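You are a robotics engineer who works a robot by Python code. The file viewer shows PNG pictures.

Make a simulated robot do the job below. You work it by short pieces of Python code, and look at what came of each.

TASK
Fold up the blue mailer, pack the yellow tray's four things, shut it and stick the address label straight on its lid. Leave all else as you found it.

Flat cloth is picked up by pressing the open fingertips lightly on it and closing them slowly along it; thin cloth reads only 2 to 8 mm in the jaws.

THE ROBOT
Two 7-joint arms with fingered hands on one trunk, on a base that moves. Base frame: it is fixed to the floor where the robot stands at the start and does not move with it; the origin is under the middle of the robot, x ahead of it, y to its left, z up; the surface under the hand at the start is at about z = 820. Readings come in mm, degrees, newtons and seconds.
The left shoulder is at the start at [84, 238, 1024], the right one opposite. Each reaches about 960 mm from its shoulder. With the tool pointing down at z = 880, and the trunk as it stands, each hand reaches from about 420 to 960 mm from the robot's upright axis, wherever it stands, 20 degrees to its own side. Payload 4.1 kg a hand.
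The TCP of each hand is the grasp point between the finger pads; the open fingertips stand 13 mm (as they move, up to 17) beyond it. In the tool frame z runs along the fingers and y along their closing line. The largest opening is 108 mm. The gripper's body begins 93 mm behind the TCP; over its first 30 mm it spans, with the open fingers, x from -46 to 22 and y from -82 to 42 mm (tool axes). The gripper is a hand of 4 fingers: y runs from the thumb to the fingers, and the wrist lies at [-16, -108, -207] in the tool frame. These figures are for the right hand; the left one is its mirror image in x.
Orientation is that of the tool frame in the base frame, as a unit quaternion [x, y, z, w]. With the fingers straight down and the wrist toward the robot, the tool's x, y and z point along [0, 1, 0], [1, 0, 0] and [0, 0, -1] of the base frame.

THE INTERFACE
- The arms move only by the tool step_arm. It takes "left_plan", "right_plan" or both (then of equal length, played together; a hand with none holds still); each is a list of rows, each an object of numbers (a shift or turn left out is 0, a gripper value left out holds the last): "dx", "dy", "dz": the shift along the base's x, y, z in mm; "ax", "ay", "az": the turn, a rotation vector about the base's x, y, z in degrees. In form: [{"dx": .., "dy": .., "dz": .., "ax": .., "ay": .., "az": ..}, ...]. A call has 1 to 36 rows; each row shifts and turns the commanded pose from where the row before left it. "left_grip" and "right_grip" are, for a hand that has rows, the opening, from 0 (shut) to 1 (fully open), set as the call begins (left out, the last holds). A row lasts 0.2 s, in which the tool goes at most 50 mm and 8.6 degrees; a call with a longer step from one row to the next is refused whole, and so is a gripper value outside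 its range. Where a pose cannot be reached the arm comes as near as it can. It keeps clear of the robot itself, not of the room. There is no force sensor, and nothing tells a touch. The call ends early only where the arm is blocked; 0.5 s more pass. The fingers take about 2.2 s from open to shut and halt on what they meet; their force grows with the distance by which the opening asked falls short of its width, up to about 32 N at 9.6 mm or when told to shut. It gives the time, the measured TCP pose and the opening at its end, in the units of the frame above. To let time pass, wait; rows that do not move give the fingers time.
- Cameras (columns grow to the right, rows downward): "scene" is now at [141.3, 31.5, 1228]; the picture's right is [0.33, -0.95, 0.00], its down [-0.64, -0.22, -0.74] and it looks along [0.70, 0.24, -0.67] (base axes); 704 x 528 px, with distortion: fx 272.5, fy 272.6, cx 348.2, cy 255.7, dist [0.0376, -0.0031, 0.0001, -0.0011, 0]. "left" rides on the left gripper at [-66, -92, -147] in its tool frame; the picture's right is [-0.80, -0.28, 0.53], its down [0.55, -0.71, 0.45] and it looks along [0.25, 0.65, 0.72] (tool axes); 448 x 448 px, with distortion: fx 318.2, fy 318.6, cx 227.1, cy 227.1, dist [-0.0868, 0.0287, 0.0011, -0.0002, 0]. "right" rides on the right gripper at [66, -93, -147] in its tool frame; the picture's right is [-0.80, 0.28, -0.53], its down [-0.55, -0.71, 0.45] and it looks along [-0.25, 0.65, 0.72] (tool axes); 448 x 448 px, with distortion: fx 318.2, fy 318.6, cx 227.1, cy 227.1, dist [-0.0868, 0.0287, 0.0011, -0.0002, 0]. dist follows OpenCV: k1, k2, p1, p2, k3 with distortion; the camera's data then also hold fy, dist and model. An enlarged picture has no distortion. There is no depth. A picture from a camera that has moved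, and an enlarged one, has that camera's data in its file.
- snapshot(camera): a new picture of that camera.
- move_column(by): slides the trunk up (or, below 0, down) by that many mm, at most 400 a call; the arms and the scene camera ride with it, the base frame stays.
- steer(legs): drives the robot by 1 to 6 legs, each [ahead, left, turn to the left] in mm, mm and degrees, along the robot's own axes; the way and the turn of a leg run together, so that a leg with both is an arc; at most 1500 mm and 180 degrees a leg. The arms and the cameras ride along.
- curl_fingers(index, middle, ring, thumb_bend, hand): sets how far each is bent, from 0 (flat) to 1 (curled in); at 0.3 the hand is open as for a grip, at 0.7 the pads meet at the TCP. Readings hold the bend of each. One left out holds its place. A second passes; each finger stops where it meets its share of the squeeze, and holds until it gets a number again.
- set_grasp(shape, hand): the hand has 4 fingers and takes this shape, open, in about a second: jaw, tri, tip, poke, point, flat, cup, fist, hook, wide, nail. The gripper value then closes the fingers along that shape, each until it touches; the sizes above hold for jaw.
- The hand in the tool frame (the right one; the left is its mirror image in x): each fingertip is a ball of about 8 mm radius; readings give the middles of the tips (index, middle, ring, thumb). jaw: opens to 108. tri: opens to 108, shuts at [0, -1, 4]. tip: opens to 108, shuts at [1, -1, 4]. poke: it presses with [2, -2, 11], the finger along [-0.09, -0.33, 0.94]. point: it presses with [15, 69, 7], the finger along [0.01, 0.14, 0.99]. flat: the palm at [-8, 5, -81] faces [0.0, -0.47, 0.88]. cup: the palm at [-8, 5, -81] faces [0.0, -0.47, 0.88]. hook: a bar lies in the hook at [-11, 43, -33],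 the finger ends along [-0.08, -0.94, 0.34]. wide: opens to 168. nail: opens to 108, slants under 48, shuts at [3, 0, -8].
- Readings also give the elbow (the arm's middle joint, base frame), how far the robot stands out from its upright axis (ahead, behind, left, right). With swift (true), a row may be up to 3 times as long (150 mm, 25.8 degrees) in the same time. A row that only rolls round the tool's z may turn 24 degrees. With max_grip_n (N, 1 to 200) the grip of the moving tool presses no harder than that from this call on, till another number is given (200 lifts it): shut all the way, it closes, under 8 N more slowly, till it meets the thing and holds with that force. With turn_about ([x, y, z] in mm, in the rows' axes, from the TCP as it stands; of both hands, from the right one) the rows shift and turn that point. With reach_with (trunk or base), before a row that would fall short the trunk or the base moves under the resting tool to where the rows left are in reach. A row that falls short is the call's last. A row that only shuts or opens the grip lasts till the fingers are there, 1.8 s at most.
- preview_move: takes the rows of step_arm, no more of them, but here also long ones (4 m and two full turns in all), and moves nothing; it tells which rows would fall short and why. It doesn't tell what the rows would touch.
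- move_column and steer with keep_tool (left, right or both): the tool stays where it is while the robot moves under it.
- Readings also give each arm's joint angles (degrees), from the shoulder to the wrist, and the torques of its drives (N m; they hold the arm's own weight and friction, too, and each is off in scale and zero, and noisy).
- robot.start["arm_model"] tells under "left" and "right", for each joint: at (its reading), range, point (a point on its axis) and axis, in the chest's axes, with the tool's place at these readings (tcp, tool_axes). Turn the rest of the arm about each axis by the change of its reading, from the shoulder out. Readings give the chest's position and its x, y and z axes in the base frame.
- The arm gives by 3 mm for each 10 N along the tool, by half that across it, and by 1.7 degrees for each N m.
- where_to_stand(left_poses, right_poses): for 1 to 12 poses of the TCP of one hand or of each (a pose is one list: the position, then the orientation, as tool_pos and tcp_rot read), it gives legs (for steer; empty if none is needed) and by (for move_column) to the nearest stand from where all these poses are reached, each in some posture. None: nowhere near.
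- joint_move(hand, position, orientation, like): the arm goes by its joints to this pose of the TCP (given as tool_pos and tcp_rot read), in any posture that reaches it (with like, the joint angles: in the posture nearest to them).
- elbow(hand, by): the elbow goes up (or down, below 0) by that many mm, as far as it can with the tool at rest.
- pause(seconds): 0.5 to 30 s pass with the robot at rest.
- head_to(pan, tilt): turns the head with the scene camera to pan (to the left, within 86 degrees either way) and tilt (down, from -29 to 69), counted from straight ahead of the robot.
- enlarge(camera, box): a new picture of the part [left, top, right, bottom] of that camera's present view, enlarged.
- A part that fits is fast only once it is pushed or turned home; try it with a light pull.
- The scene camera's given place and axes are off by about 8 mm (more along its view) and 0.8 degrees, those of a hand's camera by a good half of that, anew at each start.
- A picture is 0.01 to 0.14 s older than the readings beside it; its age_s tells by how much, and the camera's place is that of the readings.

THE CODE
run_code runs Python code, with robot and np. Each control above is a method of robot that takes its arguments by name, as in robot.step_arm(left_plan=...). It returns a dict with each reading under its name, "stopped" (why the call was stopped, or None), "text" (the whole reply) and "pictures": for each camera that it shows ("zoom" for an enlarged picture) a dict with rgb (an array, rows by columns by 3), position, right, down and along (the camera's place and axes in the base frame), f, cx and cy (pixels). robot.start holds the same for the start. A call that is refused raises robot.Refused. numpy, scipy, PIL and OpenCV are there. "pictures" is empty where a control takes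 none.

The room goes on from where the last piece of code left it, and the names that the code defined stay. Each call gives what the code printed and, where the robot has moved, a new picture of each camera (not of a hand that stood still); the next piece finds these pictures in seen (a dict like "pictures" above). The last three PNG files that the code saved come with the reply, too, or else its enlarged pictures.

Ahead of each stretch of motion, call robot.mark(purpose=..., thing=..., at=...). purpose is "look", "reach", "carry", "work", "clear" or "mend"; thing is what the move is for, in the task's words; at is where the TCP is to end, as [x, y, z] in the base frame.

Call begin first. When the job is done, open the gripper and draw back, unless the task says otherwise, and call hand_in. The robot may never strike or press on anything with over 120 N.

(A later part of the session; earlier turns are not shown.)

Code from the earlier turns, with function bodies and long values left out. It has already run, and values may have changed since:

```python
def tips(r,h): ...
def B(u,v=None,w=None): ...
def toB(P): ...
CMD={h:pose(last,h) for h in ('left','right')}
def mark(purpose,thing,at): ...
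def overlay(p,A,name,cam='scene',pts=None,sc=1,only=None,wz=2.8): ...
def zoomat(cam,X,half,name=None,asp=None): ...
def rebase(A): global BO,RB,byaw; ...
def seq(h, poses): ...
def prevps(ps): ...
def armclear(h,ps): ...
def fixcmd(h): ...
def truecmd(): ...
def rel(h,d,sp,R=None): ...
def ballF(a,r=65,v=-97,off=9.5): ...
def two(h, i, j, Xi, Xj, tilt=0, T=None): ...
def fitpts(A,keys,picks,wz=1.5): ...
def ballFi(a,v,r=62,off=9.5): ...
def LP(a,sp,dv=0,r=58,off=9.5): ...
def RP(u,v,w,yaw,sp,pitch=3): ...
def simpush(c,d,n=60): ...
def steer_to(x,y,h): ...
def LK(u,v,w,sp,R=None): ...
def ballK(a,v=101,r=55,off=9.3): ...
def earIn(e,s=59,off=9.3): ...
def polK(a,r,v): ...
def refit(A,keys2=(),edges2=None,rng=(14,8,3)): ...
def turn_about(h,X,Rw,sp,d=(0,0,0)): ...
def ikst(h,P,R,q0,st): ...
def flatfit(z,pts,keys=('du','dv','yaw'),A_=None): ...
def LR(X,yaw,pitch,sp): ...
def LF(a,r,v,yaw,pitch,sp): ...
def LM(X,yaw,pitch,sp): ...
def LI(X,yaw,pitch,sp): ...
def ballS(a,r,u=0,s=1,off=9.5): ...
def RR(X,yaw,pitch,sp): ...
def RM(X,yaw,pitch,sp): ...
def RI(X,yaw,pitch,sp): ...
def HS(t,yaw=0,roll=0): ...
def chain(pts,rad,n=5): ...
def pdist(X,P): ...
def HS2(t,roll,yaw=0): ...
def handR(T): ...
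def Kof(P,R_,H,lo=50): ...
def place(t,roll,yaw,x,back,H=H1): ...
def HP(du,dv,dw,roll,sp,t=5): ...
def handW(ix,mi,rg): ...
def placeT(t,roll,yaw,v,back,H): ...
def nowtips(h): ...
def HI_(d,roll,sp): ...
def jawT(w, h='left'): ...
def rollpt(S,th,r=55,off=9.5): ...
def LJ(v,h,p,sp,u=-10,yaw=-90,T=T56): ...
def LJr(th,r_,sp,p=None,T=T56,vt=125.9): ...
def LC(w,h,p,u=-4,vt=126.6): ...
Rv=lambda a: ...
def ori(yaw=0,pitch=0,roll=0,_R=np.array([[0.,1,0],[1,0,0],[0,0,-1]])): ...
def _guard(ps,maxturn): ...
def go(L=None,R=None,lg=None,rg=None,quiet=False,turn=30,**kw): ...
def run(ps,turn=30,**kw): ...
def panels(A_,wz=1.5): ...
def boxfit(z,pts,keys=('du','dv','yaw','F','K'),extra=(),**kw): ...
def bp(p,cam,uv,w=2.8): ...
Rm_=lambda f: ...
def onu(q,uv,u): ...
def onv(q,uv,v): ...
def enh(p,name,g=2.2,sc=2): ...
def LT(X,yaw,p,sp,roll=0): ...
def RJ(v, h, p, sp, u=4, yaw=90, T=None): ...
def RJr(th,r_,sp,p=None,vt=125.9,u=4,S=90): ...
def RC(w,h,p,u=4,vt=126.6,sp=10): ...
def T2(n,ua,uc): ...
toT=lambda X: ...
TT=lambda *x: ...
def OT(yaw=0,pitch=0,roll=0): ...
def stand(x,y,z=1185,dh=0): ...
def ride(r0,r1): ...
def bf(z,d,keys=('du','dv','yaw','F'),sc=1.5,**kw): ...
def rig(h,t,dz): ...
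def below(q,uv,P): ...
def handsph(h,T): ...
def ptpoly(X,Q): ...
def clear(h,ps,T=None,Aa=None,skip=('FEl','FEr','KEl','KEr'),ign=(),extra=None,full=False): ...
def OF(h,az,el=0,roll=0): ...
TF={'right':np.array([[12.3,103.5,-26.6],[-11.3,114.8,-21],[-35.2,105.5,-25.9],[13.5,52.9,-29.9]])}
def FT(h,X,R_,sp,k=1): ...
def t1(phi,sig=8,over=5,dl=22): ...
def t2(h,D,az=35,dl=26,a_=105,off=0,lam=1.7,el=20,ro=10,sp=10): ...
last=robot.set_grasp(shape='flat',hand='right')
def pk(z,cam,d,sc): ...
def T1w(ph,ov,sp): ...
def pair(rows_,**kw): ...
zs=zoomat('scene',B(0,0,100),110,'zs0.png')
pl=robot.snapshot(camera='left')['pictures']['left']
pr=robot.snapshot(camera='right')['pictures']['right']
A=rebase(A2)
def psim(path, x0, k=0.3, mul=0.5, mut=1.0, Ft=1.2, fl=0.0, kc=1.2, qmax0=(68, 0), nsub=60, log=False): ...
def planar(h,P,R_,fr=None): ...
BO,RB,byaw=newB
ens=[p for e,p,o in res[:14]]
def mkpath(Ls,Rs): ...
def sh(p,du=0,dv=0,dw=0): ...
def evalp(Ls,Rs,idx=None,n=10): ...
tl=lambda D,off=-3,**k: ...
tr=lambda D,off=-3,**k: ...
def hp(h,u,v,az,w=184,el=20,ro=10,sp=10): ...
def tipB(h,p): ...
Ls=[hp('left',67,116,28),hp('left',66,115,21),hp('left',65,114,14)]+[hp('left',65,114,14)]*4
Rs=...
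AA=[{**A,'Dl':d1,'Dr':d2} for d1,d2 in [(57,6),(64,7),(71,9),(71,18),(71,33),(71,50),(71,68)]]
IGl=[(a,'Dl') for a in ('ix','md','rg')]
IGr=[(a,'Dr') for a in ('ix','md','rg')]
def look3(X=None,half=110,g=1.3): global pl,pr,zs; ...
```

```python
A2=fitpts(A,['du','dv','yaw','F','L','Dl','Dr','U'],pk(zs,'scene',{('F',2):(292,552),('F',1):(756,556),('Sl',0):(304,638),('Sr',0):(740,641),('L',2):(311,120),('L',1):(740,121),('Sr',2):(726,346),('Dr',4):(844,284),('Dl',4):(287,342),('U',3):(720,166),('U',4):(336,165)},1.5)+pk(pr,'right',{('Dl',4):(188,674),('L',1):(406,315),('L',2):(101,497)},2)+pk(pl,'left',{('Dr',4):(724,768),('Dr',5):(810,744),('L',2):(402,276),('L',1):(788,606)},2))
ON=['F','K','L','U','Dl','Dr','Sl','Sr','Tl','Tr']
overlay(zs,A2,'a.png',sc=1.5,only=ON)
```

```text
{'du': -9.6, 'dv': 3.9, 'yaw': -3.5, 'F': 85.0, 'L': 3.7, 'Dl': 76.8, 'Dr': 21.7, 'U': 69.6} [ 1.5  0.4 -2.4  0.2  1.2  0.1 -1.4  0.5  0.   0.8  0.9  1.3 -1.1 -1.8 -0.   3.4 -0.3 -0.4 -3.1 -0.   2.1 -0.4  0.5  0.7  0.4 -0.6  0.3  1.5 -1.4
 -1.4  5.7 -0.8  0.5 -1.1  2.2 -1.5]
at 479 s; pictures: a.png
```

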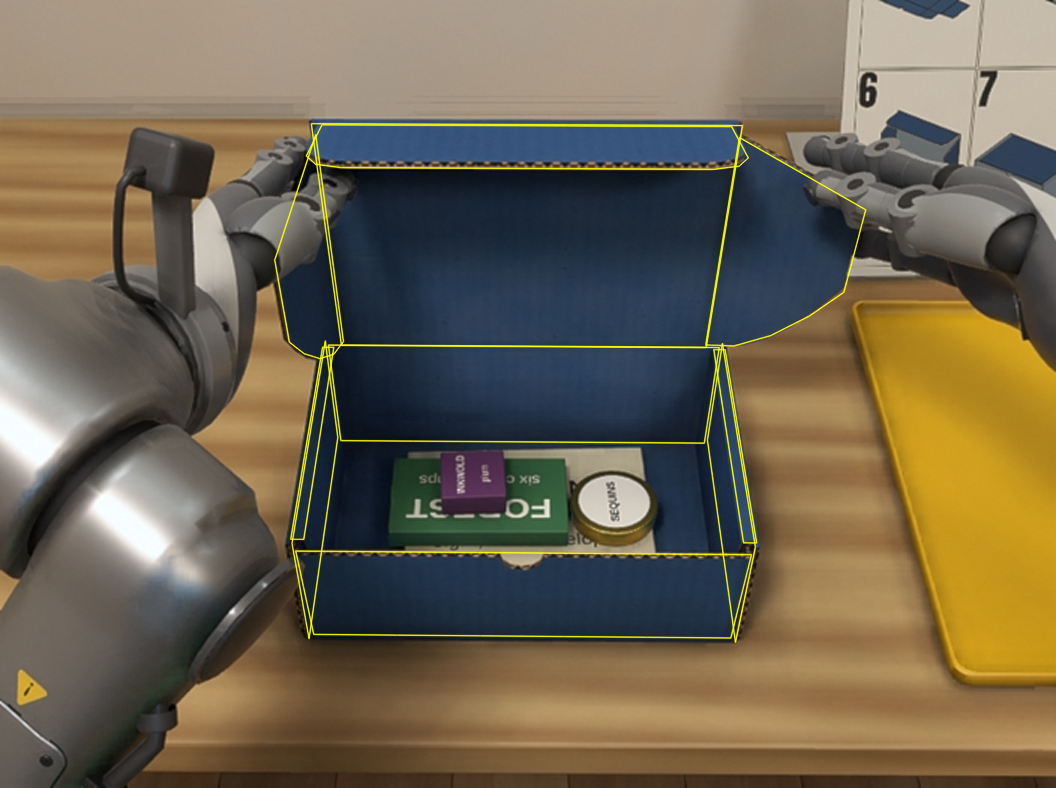

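```python
A=rebase(A2);print(toT(BO),byaw)
print([tipB(h,CMD[h]) for h in ('left','right')])
def evalp(Ls,Rs,idx=None,n=10,qm=(77,21)):
    path=mkpath([CMD['left']]*2+Ls,[CMD['right']]*2+Rs);O_=[]
    for p in ens[:n]: O_.append(psim(path,(0,0,0,A['Dl'],A['Dr']),nsub=25,qmax0=qm,**p))
    O_=np.array(O_)[:,1:]
    for i in (idx or range(len(Ls))): print(i,'med',np.median(O_[:,i],0).round(0),'min',O_[:,i,:5].min(0).round(0),'max',O_[:,i,:5].max(0).round(0))
    print('Nmax',np.abs(O_[:,:,6]).max(1).round(0));return O_
lam=4.3
Rs=[sh(tr(34,az=27),2,8),sh(tr(48,az=23),5,6),sh(tr(62,az=19),7,4),sh(tr(76,az=16),8,2)]
Ls=[CMD['left']]*4
print([tipB('right',p) for p in Rs]);o=evalp(Ls,Rs)
AA=[{**A,'Dr':d} for d in (34,48,62,76)]
print(clear('right',Rs,Aa=AA,ign=IGr));print(prevps(seq('right',Rs))[:60],armclear('right',[p[:2] for p in Rs]))
```

```text
[ 144.11 -452.79    0.  ] 11.317075468296595
[array([ 67.8, 114.4, 184. ]), array([  77. , -148.3,  182.7])]
[array([  59.7, -146.5,  182.8]), array([  50.7, -139.5,  181.9]), array([  43.6, -129.9,  181.2]), array([  38.8, -118.9,  180.8])]
0 med [-5.  3. -2. 78. 32.  0. -9. -1. 10.] min [-9.  1. -4. 76. 23.] max [-4.  5. -2. 80. 36.]
1 med [ -5.   3.  -3.  78.  43.   0. -10.  -0.  11.] min [-10.   2.  -5.  76.  30.] max [-4.  7. -2. 81. 47.]
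2 med [ -5.   3.  -2.  78.  57.  -0. -11.   1.  11.] min [-7.  2. -3. 76. 47.] max [-4.  7. -2. 81. 60.]
3 med [ -4.   3.  -2.  78.  70.  -0. -12.   1.  13.] min [-6.  2. -3. 76. 63.] max [-4.  6. -2. 81. 72.]
Nmax [13.  5. 15. 16. 19. 10.  3.  9.  3. 21.]
[(29, 'ix5', 'L'), (26, 'ix5', 'L'), (24, 'ix5', 'L'), (23, 'ix5', 'U')]
every row is in reach
right fingertips at the last pose, as  (233, array([ 22.,  26., -31., 135.,  12., -70., 113.]))
at 479 s; pictures: scene
```

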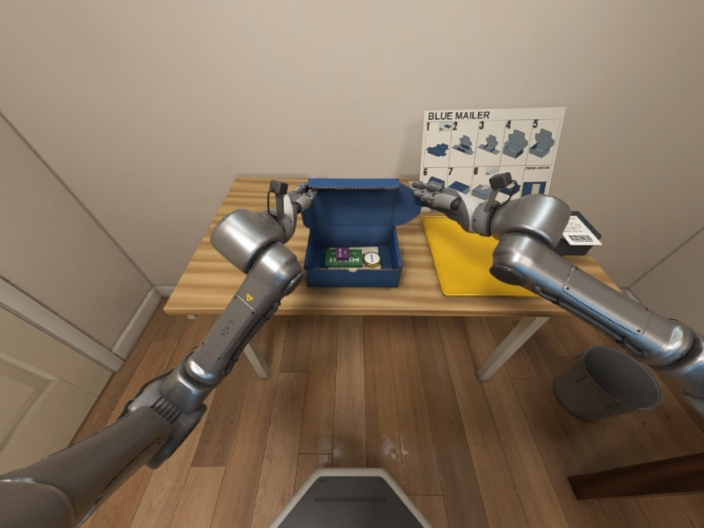

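```python
Rs=[sh(tr(34,az=27,dl=38),2,8),sh(tr(48,az=23,dl=38),3,6),sh(tr(62,az=19,dl=37),3,4),sh(tr(77,az=14,dl=35),3,2)]
print([tipB('right',p) for p in Rs]);o=evalp(Ls,Rs,idx=[3])
AA=[{**A,'Dr':d} for d in (34,48,62,76)]
c_=clear('right',Rs,Aa=AA,ign=IGr);print(c_);assert min(c[0] for c in c_)>5
mark('work','right dust flap of the blue mailer',Rs[-1][0])
run(seq('right',Rs));look3()
for h in ('left','right'): print(h,toB(tips(last,h)).round(1).tolist(),tipB(h,CMD[h]))
```

```text
[array([  70.4, -141.1,  183.6]), array([  59.7, -134.8,  182.7]), array([  49.9, -126.3,  182. ]), array([  42.3, -116.2,  181.4])]
3 med [ -2.   3.  -1.  78.  74.  -0. -12.  -1.  13.] min [-5.  2. -3. 76. 69.] max [-1.  4. -1. 81. 76.]
Nmax [16.  8. 18. 17. 18. 14.  6. 13.  5. 25.]
[(22, 'ix5', 'L'), (18, 'ix5', 'L'), (17, 'ix5', 'L'), (19, 'ix5', 'L')]
t 480.7 stopped None
  left B [-18.1  39.5 205.6] err [1.4 0.4 0. ] [-0.   0.1  0.3] flat 103.4 q [24, 16, -29, 128, 6, -74, 109]
     tips [[63.4, 107.6, 210.1], [68.6, 115.7, 183.9], [50.5, 117.9, 165.2], [19.8, 88.0, 220.6]]
  right B [-47.2 -49.2 202.5] err [ 2.2 -2.9 -0.5] [-0.2  0.3 -1.1] flat 0.0 q [26, 33, -38, 134, 7, -69, 125]
     tips [[39.8, -120.1, 208.3], [43.0, -121.1, 180.3], [24.9, -125.3, 161.6], [-7.0, -95.8, 217.1]]
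  elbows [-385.  318.   39.] [-376. -416.   85.]
left [[63.4, 107.6, 210.1], [68.6, 115.7, 183.9], [50.5, 117.9, 165.2], [19.8, 88.0, 220.6]] [ 67.8 114.4 184. ]
right [[39.8, -120.1, 208.3], [43.0, -121.1, 180.3], [24.9, -125.3, 161.6], [-7.0, -95.8, 217.1]] [  42.3 -116.2  181.4]
at 481 s; pictures: scene, right, left, a.png, b.png, c.png
```

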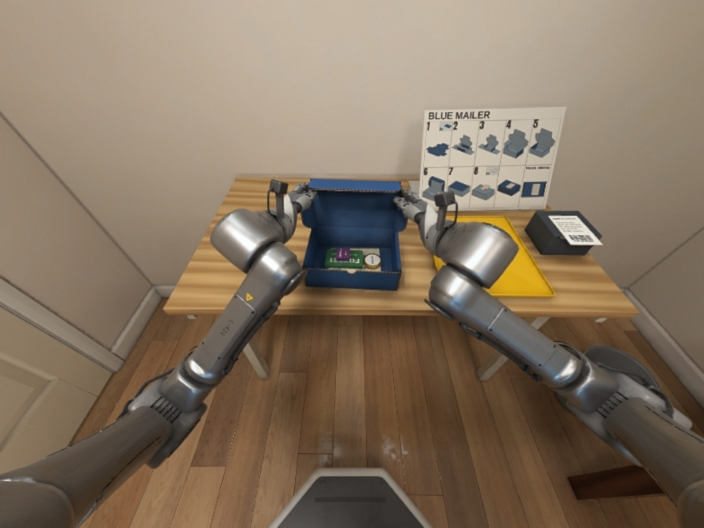

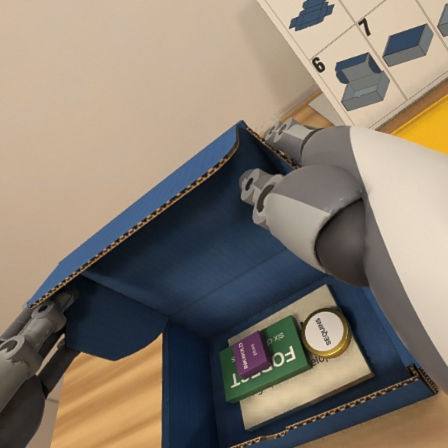

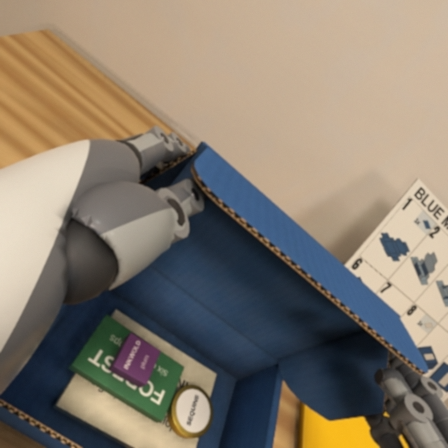

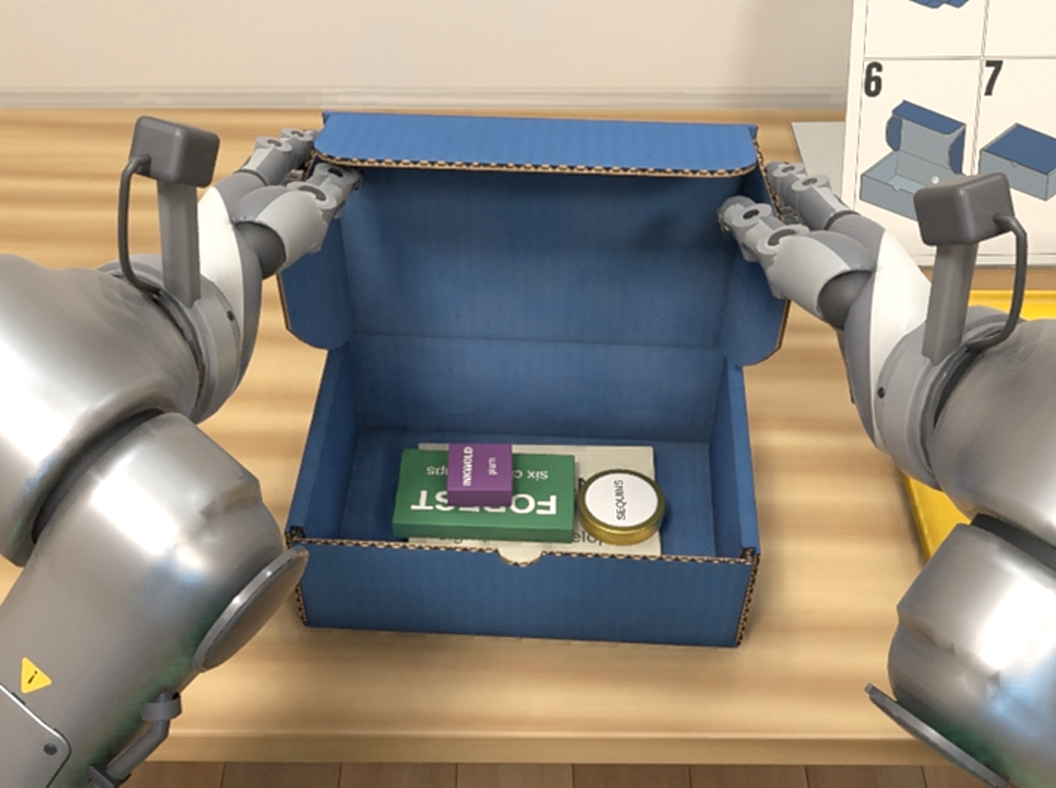

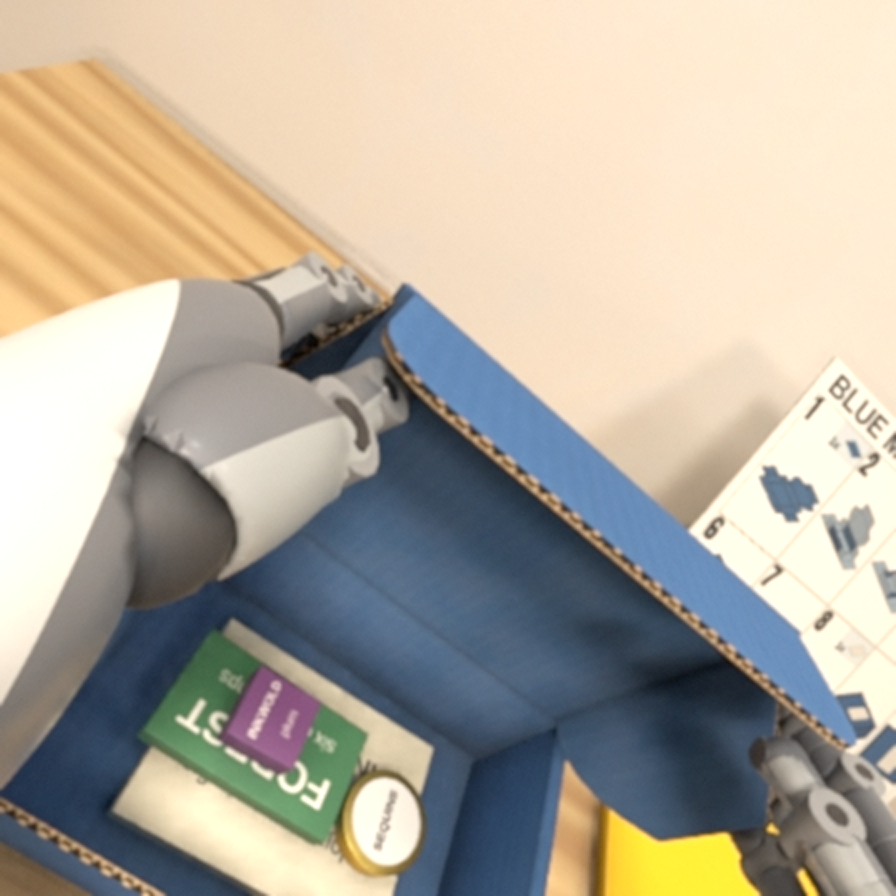

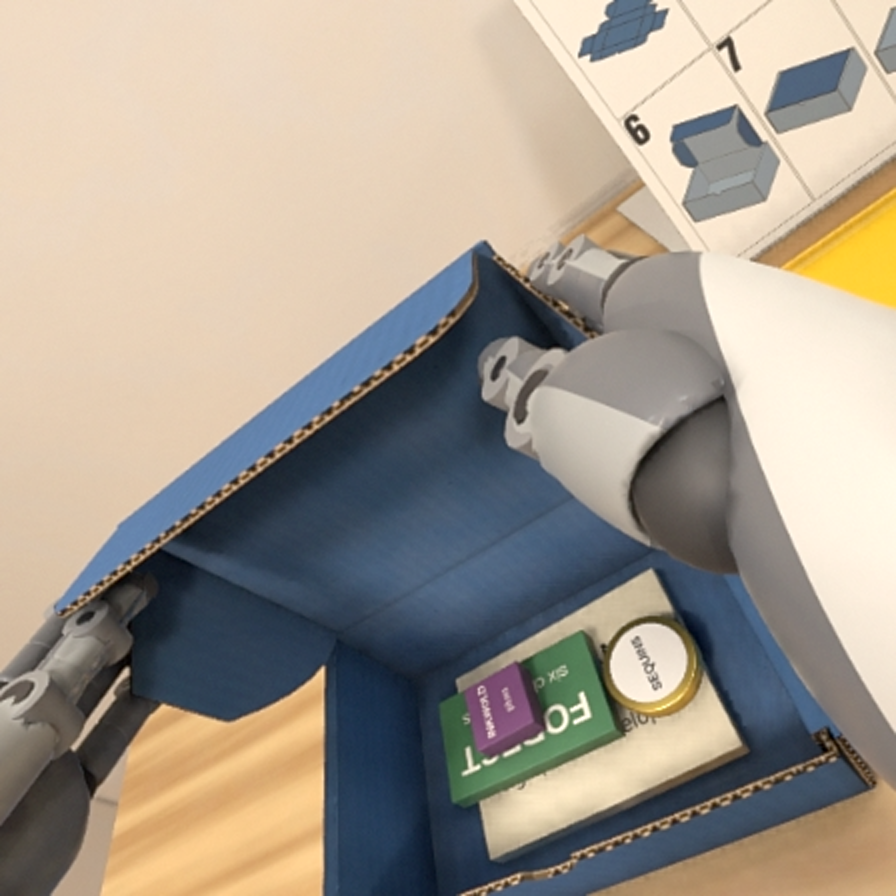

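```python
A2=fitpts({**A,'Dr':74},['du','dv','yaw','F','L','Dl','Dr','U'],pk(zs,'scene',{('F',2):(292,540),('F',1):(757,562),('Sl',0):(303,626),('Sr',0):(740,646),('L',2):(323,112),('L',1):(757,127),('Dr',4):(781,342),('Dl',4):(288,328),('U',3):(730,174),('U',4):(342,162)},1.5)+pk(pr,'right',{('Dl',4):(228,721),('Dl',5):(133,697),('L',1):(485,241),('L',2):(119,525)},2)+pk(pl,'left',{('Dr',4):(656,840),('Dr',5):(768,825),('L',2):(406,284),('L',1):(801,632)},2))
overlay(zs,A2,'a.png',sc=1.5,only=ON);overlay(pl,A2,'b.png',cam='left',sc=2,only=ON);overlay(pr,A2,'c.png',cam='right',sc=2,only=ON)
```

```text
{'du': -4.3, 'dv': -0.7, 'yaw': -2.8, 'F': 84.6, 'L': 5.0, 'Dl': 73.2, 'Dr': 73.9, 'U': 69.4} [ 1.   0.5 -2.4 -0.2  1.8 -0.2 -0.6  0.1  0.3  1.1  0.4  0.2 -1.2  4.1 -0.7  1.6 -3.6 -0.2  2.  -0.3  1.   0.3 -0.9 -1.6 -0.3 -0.6 -0.8  1.5  2.
 -1.7  1.1 -1.1  1.4  0.5  1.4  0.3]
at 481 s; pictures: a.png, b.png, c.png
```

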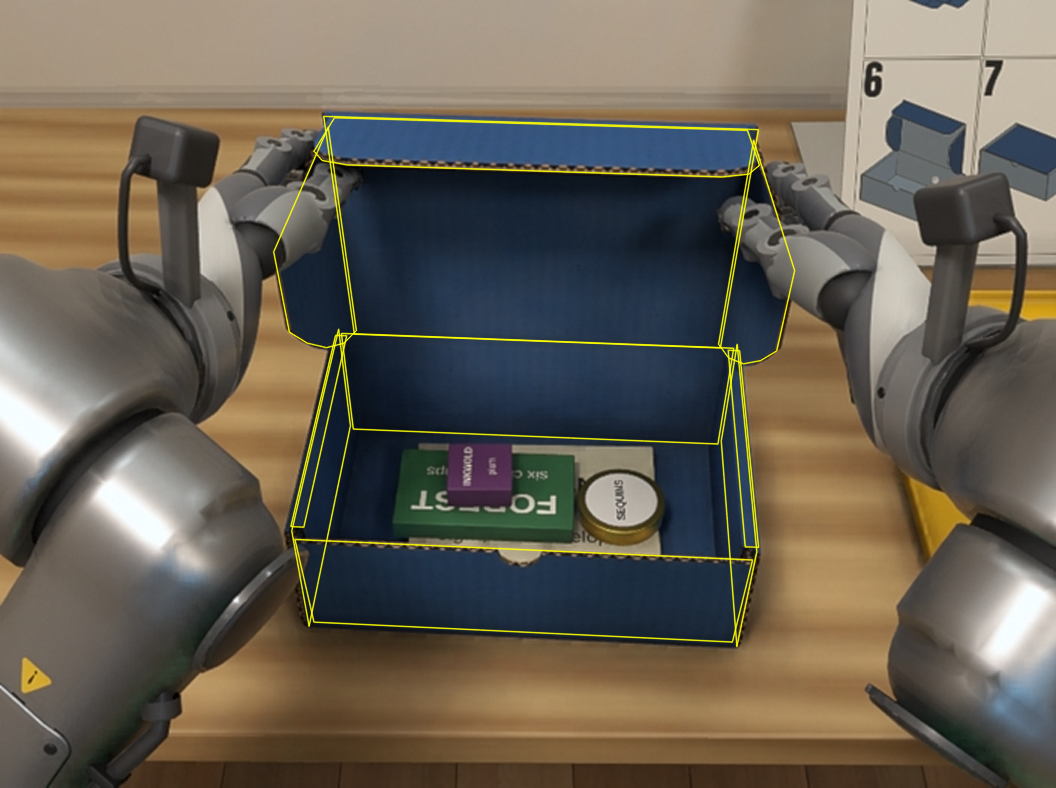

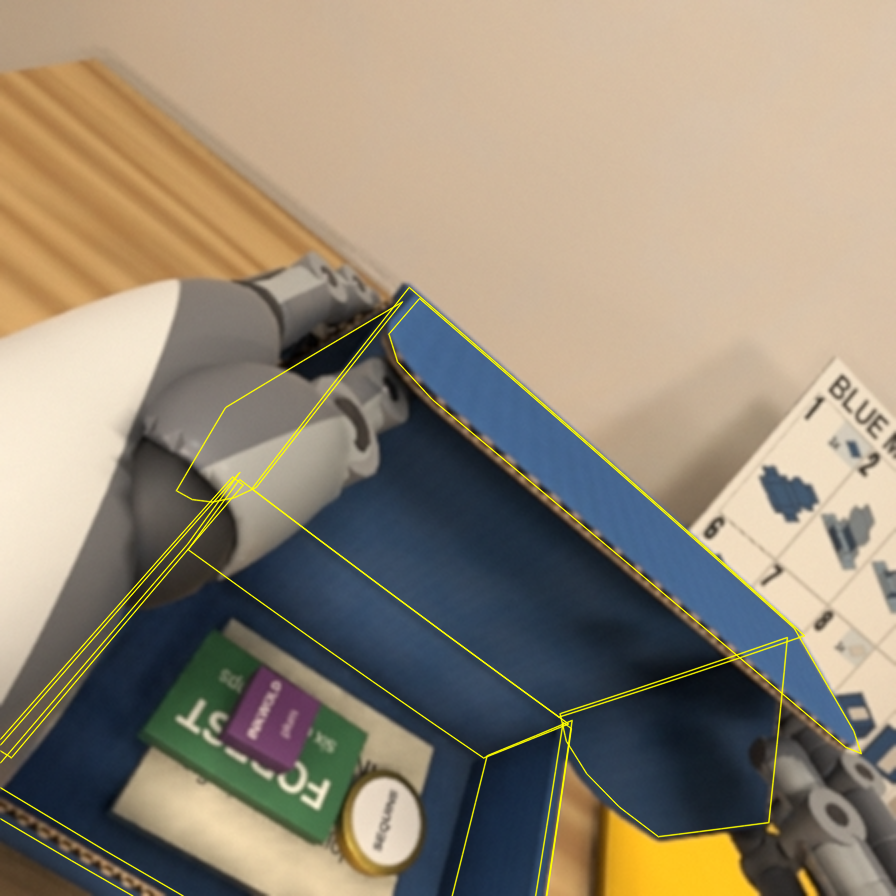

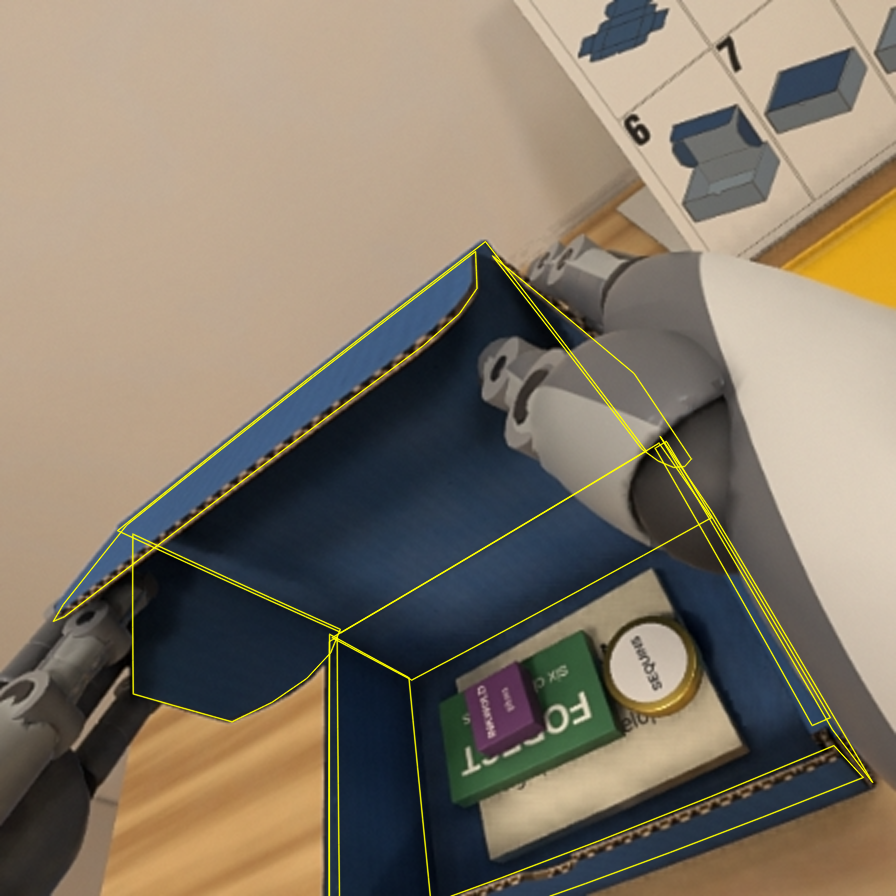

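```python
A=rebase(A2);print(toT(BO),byaw);print([tipB(h,CMD[h]) for h in ('left','right')],[toB(tips(last,h))[1].round(1) for h in ('left','right')])
lam=5.6
def t3(h,D,az,dl,off=-3,a_=103,sp=10): return t2(h,D,az=az,dl=dl,a_=a_,off=off,lam=lam,sp=sp)
for h,az,dl in (('left',13.3,66),('right',11.2,53)): print(tipB(h,t3(h,74,az,dl)))
Ls=[t3('left',55,16,64),t3('left',36,19,60,off=0),t3('left',33,21,42,off=3),t3('left',38,22,25,off=0),t3('left',56,22,25),t3('left',74,25,25),t3('left',88,30,25),t3('left',99,35,25,off=-4)]
Rs=[t3('right',55,15,52),t3('right',36,19,50,off=0),t3('right',33,21,38,off=3),t3('right',38,22,25,off=0),t3('right',56,22,25),t3('right',74,25,25),t3('right',88,30,25),t3('right',99,35,25,off=-4)]
print([tipB('left',p) for p in Ls]);o=evalp(Ls,Rs,qm=(77,74))
AA=[{**A,'Dr':d,'Dl':d} for d in (55,36,33,38,56,74,88,97)]
print(clear('left',Ls,Aa=AA,ign=IGl));print(clear('right',Rs,Aa=AA,ign=IGr))
print(prevps({'left':[p[:2] for p in Ls],'right':[p[:2] for p in Rs]})[:100],armclear('left',[p[:2] for p in Ls]),armclear('right',[p[:2] for p in Rs]))
```

```text
[ 139.82 -453.48    0.  ] 8.554141719054682
[array([ 66.4, 118.5, 184. ]), array([  52.1, -113.1,  181.4])] [array([ 67.2, 119.8, 183.9]), array([  53. , -117.9,  180.3])]
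[ 68.1 114.3 181.6]
[  55.7 -119.2  180.4]
[array([ 75.2, 131.8, 182.3]), array([ 87.2, 148.6, 183.5]), array([ 74.1, 157.8, 182.2]), array([ 52.4, 157.2, 180. ]), array([ 37. , 138.9, 178.5]), array([ 28.3, 122.5, 177.7]), array([ 25.3, 112.5, 177.4]), array([ 24.8, 103.3, 177.3])]
0 med [ 0.  1. -0. 58. 55.  0. -3.  0.  3.] min [-0.  1. -0. 56. 53.] max [ 1.  2. -0. 77. 75.]
1 med [-0.  1. -0. 42. 40.  0.  0.  0.  0.] min [-1.  1. -0. 38. 35.] max [ 1.  2. -0. 77. 75.]
2 med [-0.  1. -0. 42. 40.  0.  0.  0.  0.] min [-0.  1. -0. 35. 34.] max [ 1.  2. -0. 77. 75.]
3 med [-0.  1. -0. 42. 40.  0.  0.  0.  0.] min [-8.  1. -0. 36. 34.] max [ 1.  2.  1. 77. 75.]
4 med [-1.  1. -0. 57. 55. -1. -7. -1.  7.] min [-8.  1. -0. 53. 51.] max [-0.  2.  1. 77. 75.]
5 med [ -3.   1.   0.  72.  70.  -1. -12.  -1.  12.] min [-9.  1.  0. 68. 67.] max [-1.  1.  1. 78. 76.]
6 med [ -3.   1.   0.  80.  79.  -1. -15.  -1.  15.] min [-10.  -1.   0.  74.  75.] max [-2.  1.  2. 90. 87.]
7 med [ -2.   1.   0.  89.  90.   0. -16.  -0.  15.] min [ -8. -10.  -0.  74.  78.] max [ -1.   5.   2. 102. 100.]
Nmax [18.  9. 17. 19. 19. 16.  6. 15.  7. 29.]
[(12, 'th5', 'U'), (6, 'th5', 'Dl'), (15, 'th5', 'Dl'), (27, 'th5', 'Dl'), (30, 'th5', 'Dl'), (28, 'th5', 'Dl'), (26, 'th5', 'Dl'), (24, 'ix4', 'U')]
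[(17, 'th5', 'U'), (11, 'th5', 'Dr'), (17, 'th5', 'Dr'), (27, 'th5', 'Dr'), (30, 'th5', 'Dr'), (28, 'th5', 'Dr'), (26, 'ix5', 'U'), (24, 'ix4', 'U')]
every row is in reach
left fingertips at the last pose, as now bent (base frame): [[433.0, 468.0, 10 (217, array([ 21.,  38., -22., 133.,  50., -57.,  90.])) (231, array([ 20.,  41., -28., 137.,  35., -56., 104.]))
at 481 s; pictures: scene
```

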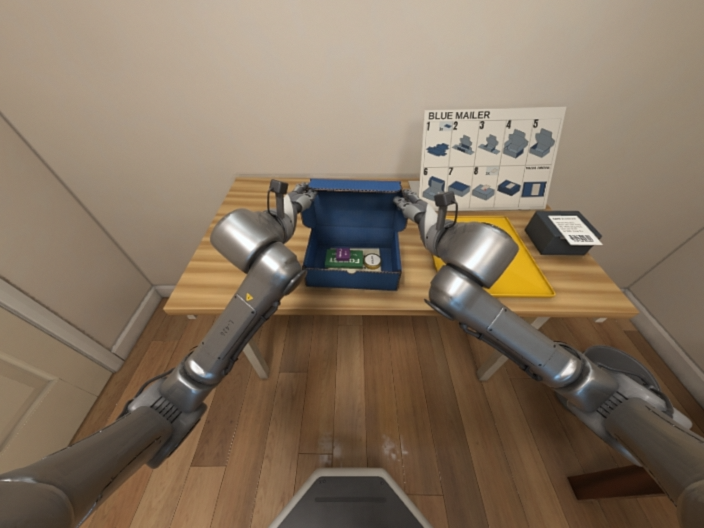

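```python
for d in (55,74):
    print(clear('left',Ls[:4],Aa={**A,'Dl':d,'Dr':d},ign=IGl),clear('right',Rs[:4],Aa={**A,'Dl':d,'Dr':d},ign=IGr))
Ls=[sh(p,0,2.5) for p in Ls];Rs=[sh(p,0,2.5) for p in Rs]
mark('work','dust flaps of the blue mailer',Rs[-1][0])
run({'left':[p[:2] for p in Ls],'right':[p[:2] for p in Rs]});look3()
for h in ('left','right'): print(h,toB(tips(last,h)).round(1).tolist(),tipB(h,CMD[h]))
```

```text
[(12, 'th5', 'U'), (5, 'th5', 'Dl'), (11, 'th5', 'Dl'), (17, 'th5', 'Dl')] [(17, 'th5', 'U'), (7, 'th5', 'Dr'), (11, 'th5', 'Dr'), (17, 'th5', 'Dr')]
[(6, 'th5', 'Dl'), (11, 'th5', 'Dl'), (19, 'th5', 'Dl'), (21, 'th5', 'Dl')] [(9, 'th5', 'Dr'), (13, 'th5', 'Dr'), (20, 'th5', 'Dr'), (20, 'th5', 'Dr')]
t 482.8 stopped None
  left B [-84.9  71.1 197.7] err [ 0.9 -2.3 -1.2] [-0.1  0.   0.3] flat 0.0 q [20, 37, -21, 134, 49, -58, 90]
     tips [[19.5, 101.2, 201.3], [25.8, 103.1, 175.8], [12.2, 116.1, 157.4], [-30.4, 99.6, 212.7]]
  right B [-86.3 -69.7 198.2] err [-0.5 -1.3 -0.7] [-0.1  0.3 -0.4] flat 103.8 q [23, 49, -35, 137, 30, -49, 114]
     tips [[19.0, -100.7, 201.7], [24.0, -103.1, 175.7], [10.2, -115.2, 156.0], [-31.7, -98.2, 212.6]]
  elbows [-437.  429.   86.] [-376. -518.  138.]
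left [[19.5, 101.2, 201.3], [25.8, 103.1, 175.8], [12.2, 116.1, 157.4], [-30.4, 99.6, 212.7]] [ 24.8 105.8 177.3]
right [[19.0, -100.7, 201.7], [24.0, -103.1, 175.7], [10.2, -115.2, 156.0], [-31.7, -98.2, 212.6]] [  24.8 -100.8  177.3]
at 483 s; pictures: scene, right, left, a.png, b.png, c.png
```

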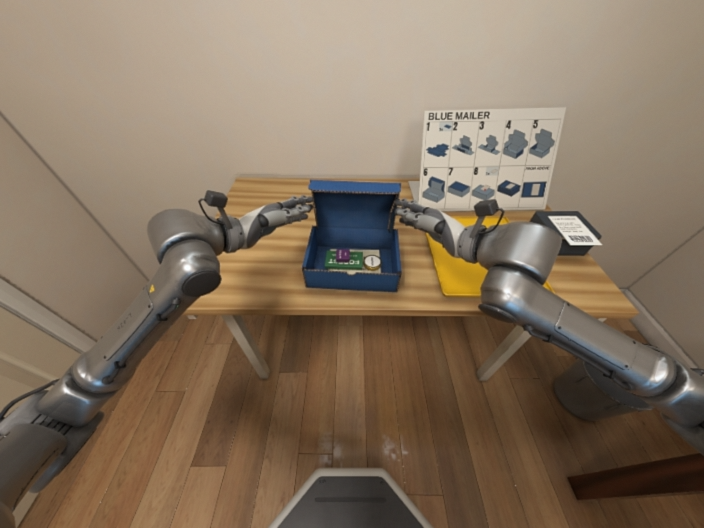

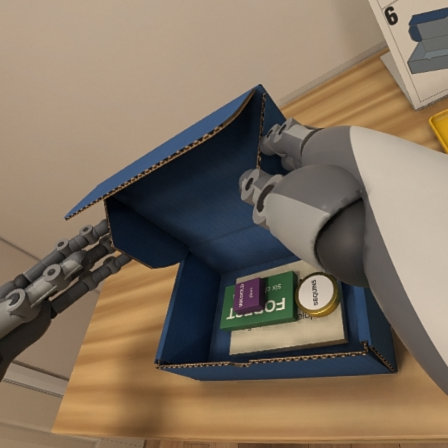

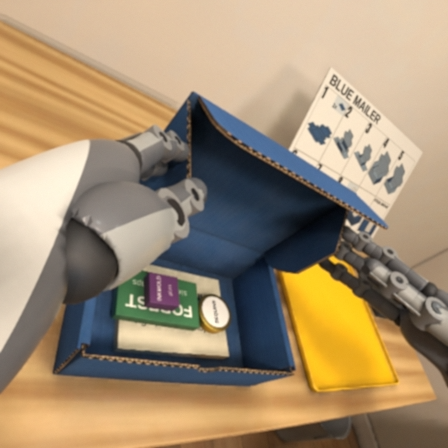

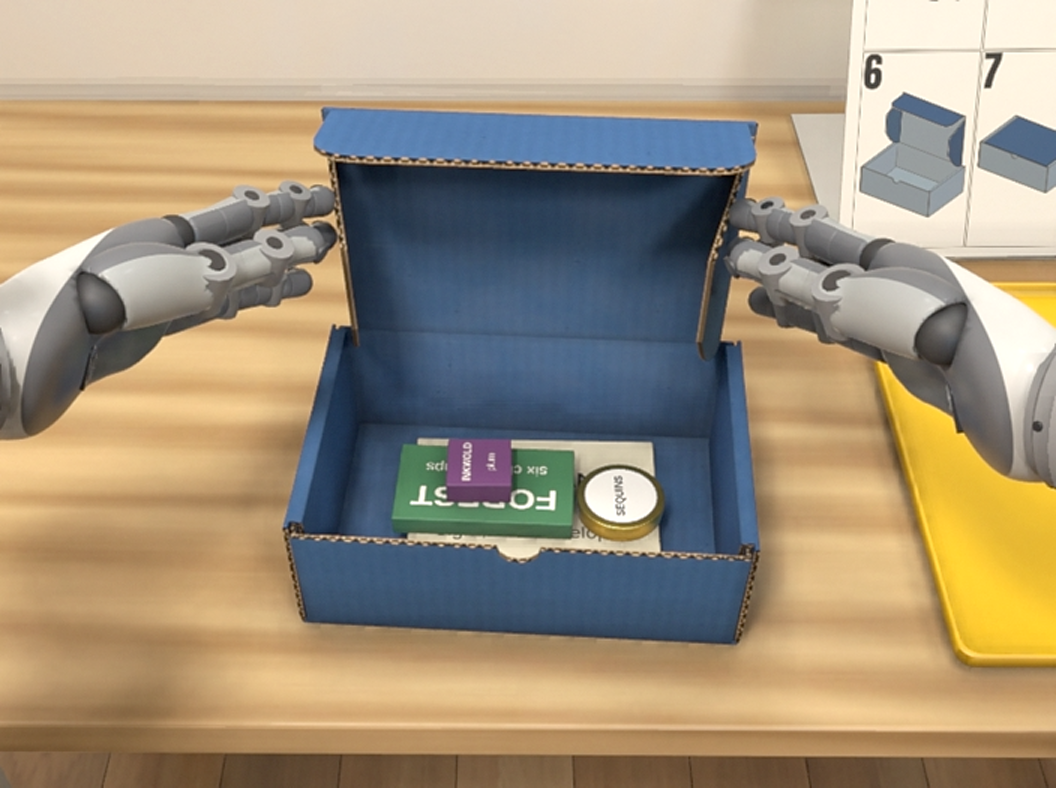

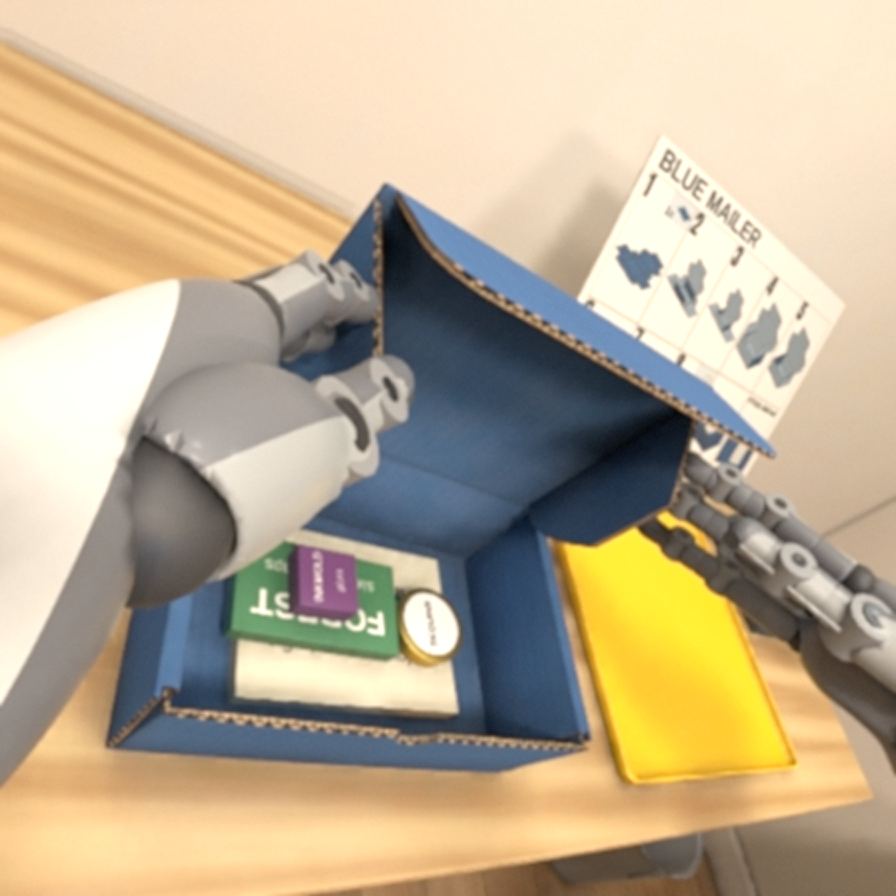

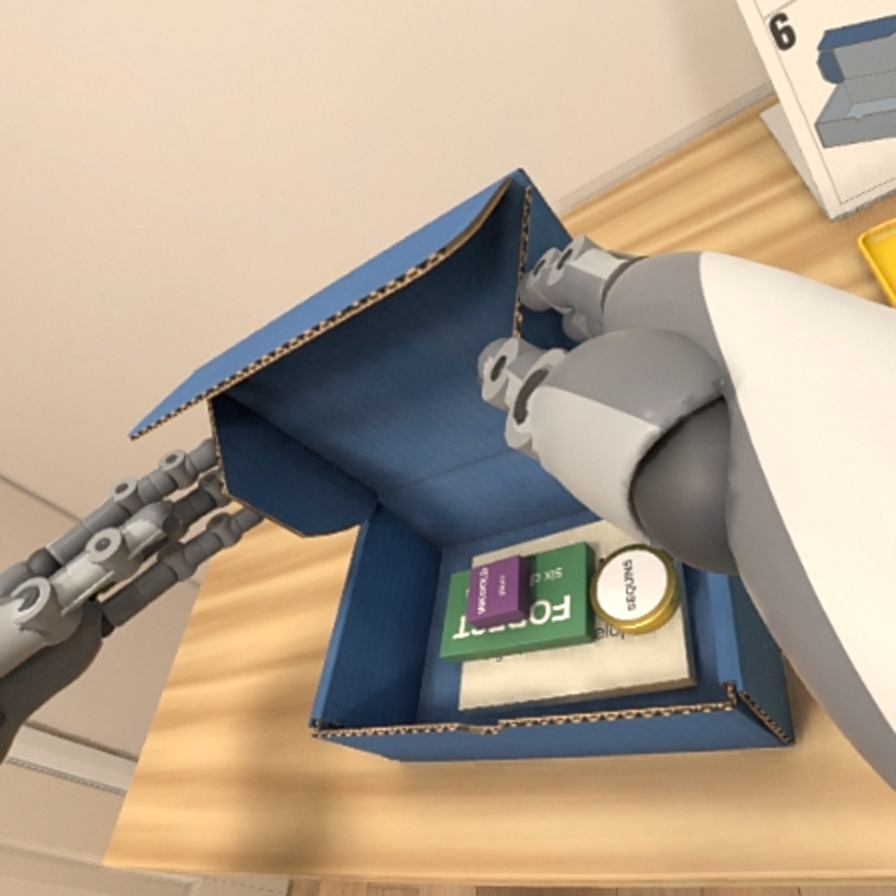

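```python
A2=fitpts({**A,'Dr':100,'Dl':100},['du','dv','yaw','F','L','Dl','Dr','U'],pk(zs,'scene',{('F',2):(289,535),('F',1):(756,558),('Sl',0):(303,621),('Sr',0):(739,643),('L',2):(322,108),('L',1):(757,123),('Dr',4):(701,338),('Dl',4):(353,322),('U',3):(730,172),('U',4):(341,159)},1.5)+pk(pr,'right',{('Dl',4):(224,494),('Dl',5):(210,400),('L',1):(521,169),('Sl',1):(312,722),('Sr',0):(793,742)},2)+pk(pl,'left',{('Dr',4):(671,503),('Dr',5):(694,422),('L',2):(387,184),('Sr',1):(590,738),('Sl',0):(108,745)},2))
overlay(zs,A2,'a.png',sc=1.5,only=ON,pts=np.vstack([tips(last,'left'),tips(last,'right')]));overlay(pl,A2,'b.png',cam='left',sc=2,only=ON);overlay(pr,A2,'c.png',cam='right',sc=2,only=ON)
```

```text
{'du': -8.9, 'dv': 0.9, 'yaw': -0.3, 'F': 89.5, 'L': -10.4, 'Dl': 97.6, 'Dr': 100.1, 'U': 99.7} [  1.1   0.4  -2.9   0.1  -0.7   4.9  -0.8   5.3   6.2 -16.7  -2.6 -17.4   9.1 -16.8  -6.5 -16.3  -8.6  -1.2   8.4  -0.9  31.1   7.4  -1.8  22.2
   1.3 -17.7  -3.5   6.   -0.3   6.1 -28.    9.3  -0.2  17.7  -2.  -16.6   2.3   3.9   1.2   6.4]
at 483 s; pictures: a.png, b.png, c.png
```

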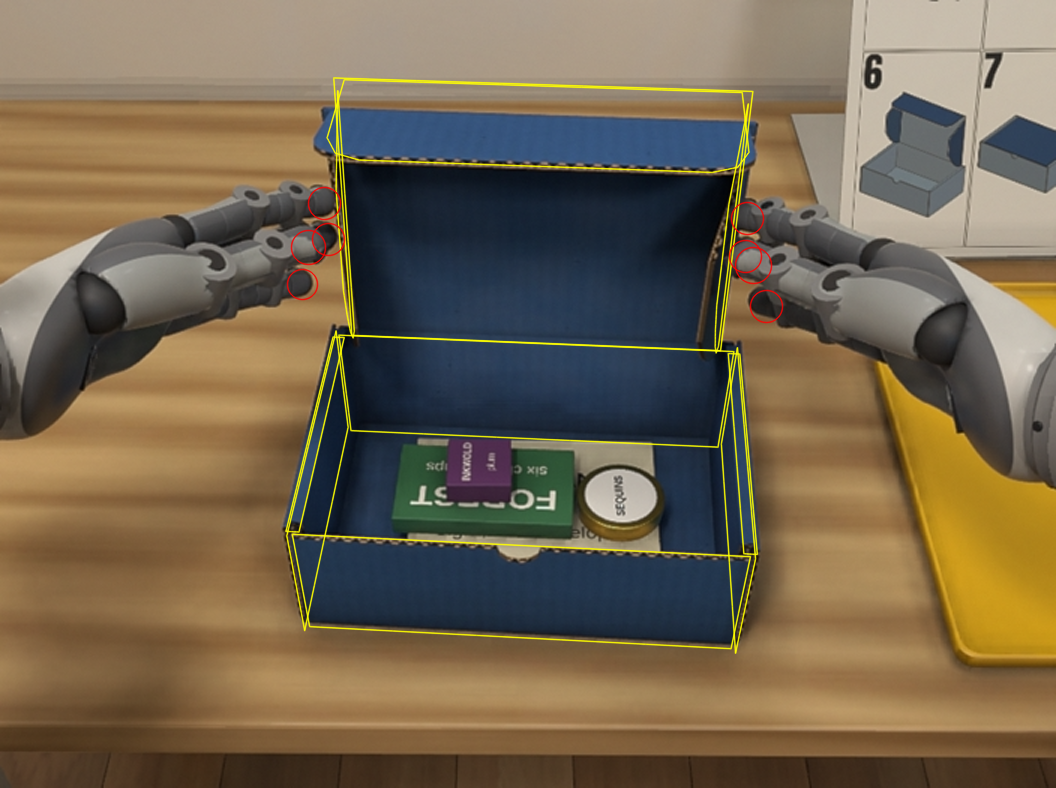

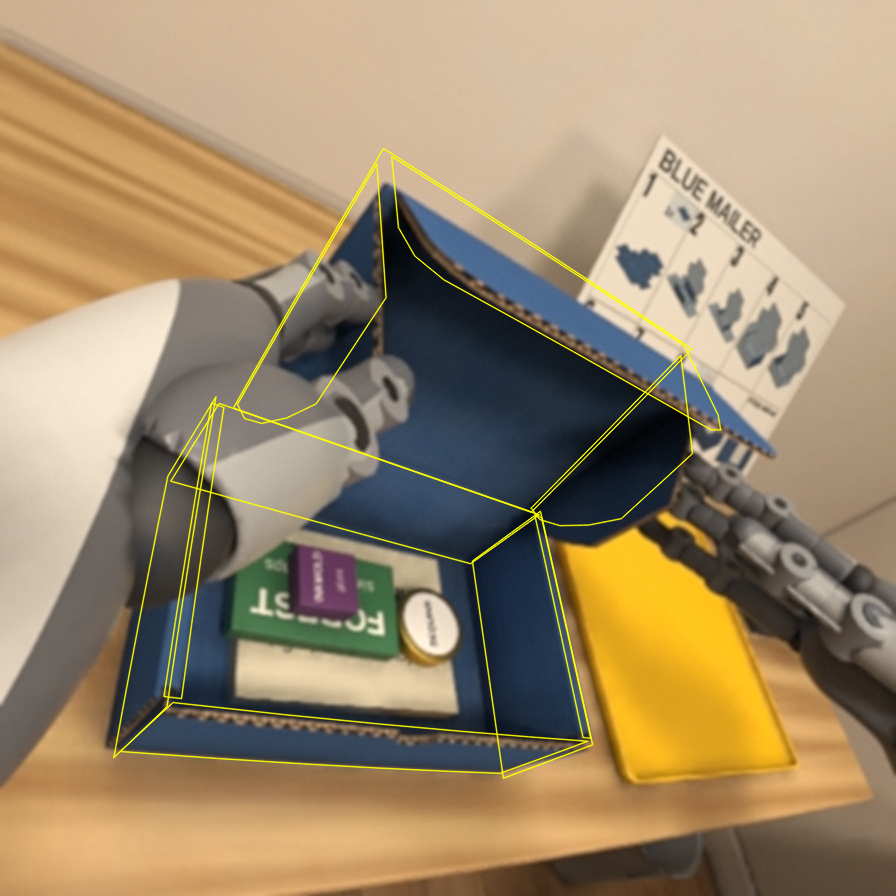

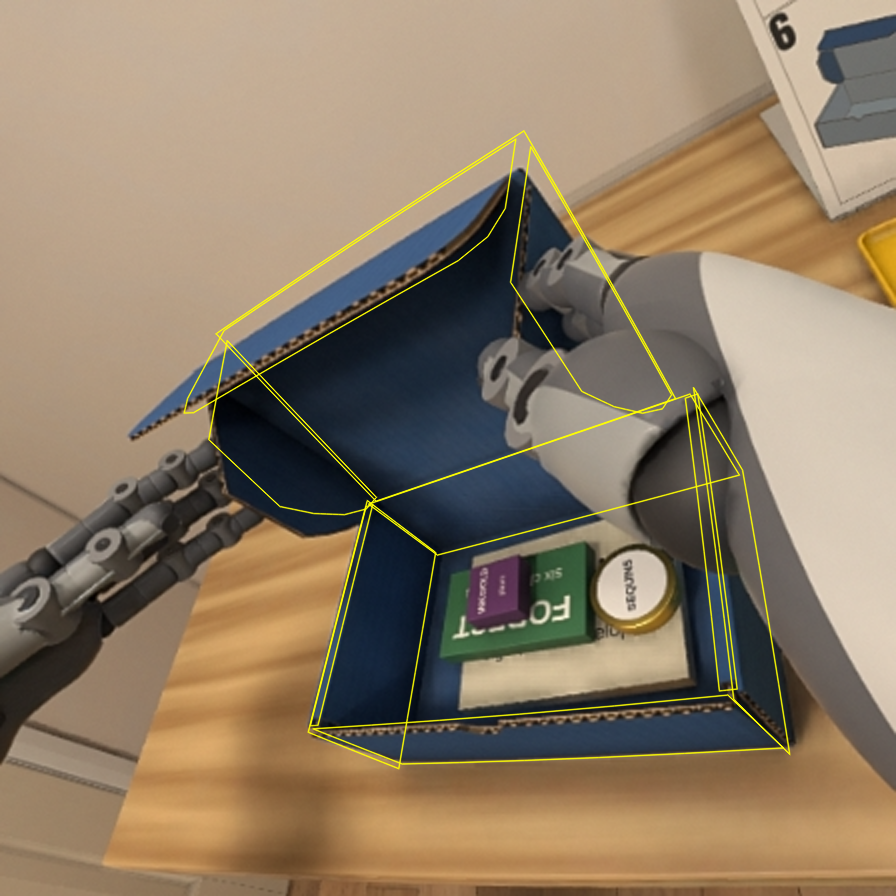

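```python
A2=fitpts({**A,'Dr':100,'Dl':100},['du','dv','yaw','F','L','Dl','Dr','U'],pk(zs,'scene',{('F',2):(289,535),('F',1):(756,558),('Sl',0):(303,621),('Sr',0):(739,643),('L',2):(322,108),('L',1):(757,123),('Dr',4):(701,338),('Dr',5):(711,260),('Dl',4):(353,322),('U',3):(730,172),('U',4):(341,159)},1.5)+pk(pr,'right',{('Dl',5):(224,494),('Dl',4):(304,535),('L',1):(521,169),('Sl',1):(312,722),('Sr',0):(793,742)},2)+pk(pl,'left',{('Dr',5):(671,503),('Dr',4):(593,543),('L',2):(387,184),('Sr',1):(590,738),('Sl',0):(108,745)},2))
overlay(zs,A2,'a.png',sc=1.5,only=ON,pts=np.vstack([tips(last,'left'),tips(last,'right')]));overlay(pl,A2,'b.png',cam='left',sc=2,only=ON);overlay(pr,A2,'c.png',cam='right',sc=2,only=ON)
```

```text
{'du': -3.6, 'dv': 0.5, 'yaw': -0.4, 'F': 85.6, 'L': 4.4, 'Dl': 103.6, 'Dr': 108.5, 'U': 70.7} [ 1.5  0.2 -2.7  0.3  0.6  0.4 -0.8  1.1  0.9  0.2  0.6  0.1 -1.8  1.9 -0.6  0.3  0.7  3.9 -4.1 -0.2  2.1 -0.4 -0.8 -1.7 -0.8 -0.2 -1.5 -1.5 -1.8
 -0.1 -1.  -0.4  1.5 -0.4  0.9  0.6  0.9  0.4  1.2 -1.9  2.8 -0.4]
at 483 s; pictures: a.png, b.png, c.png
```

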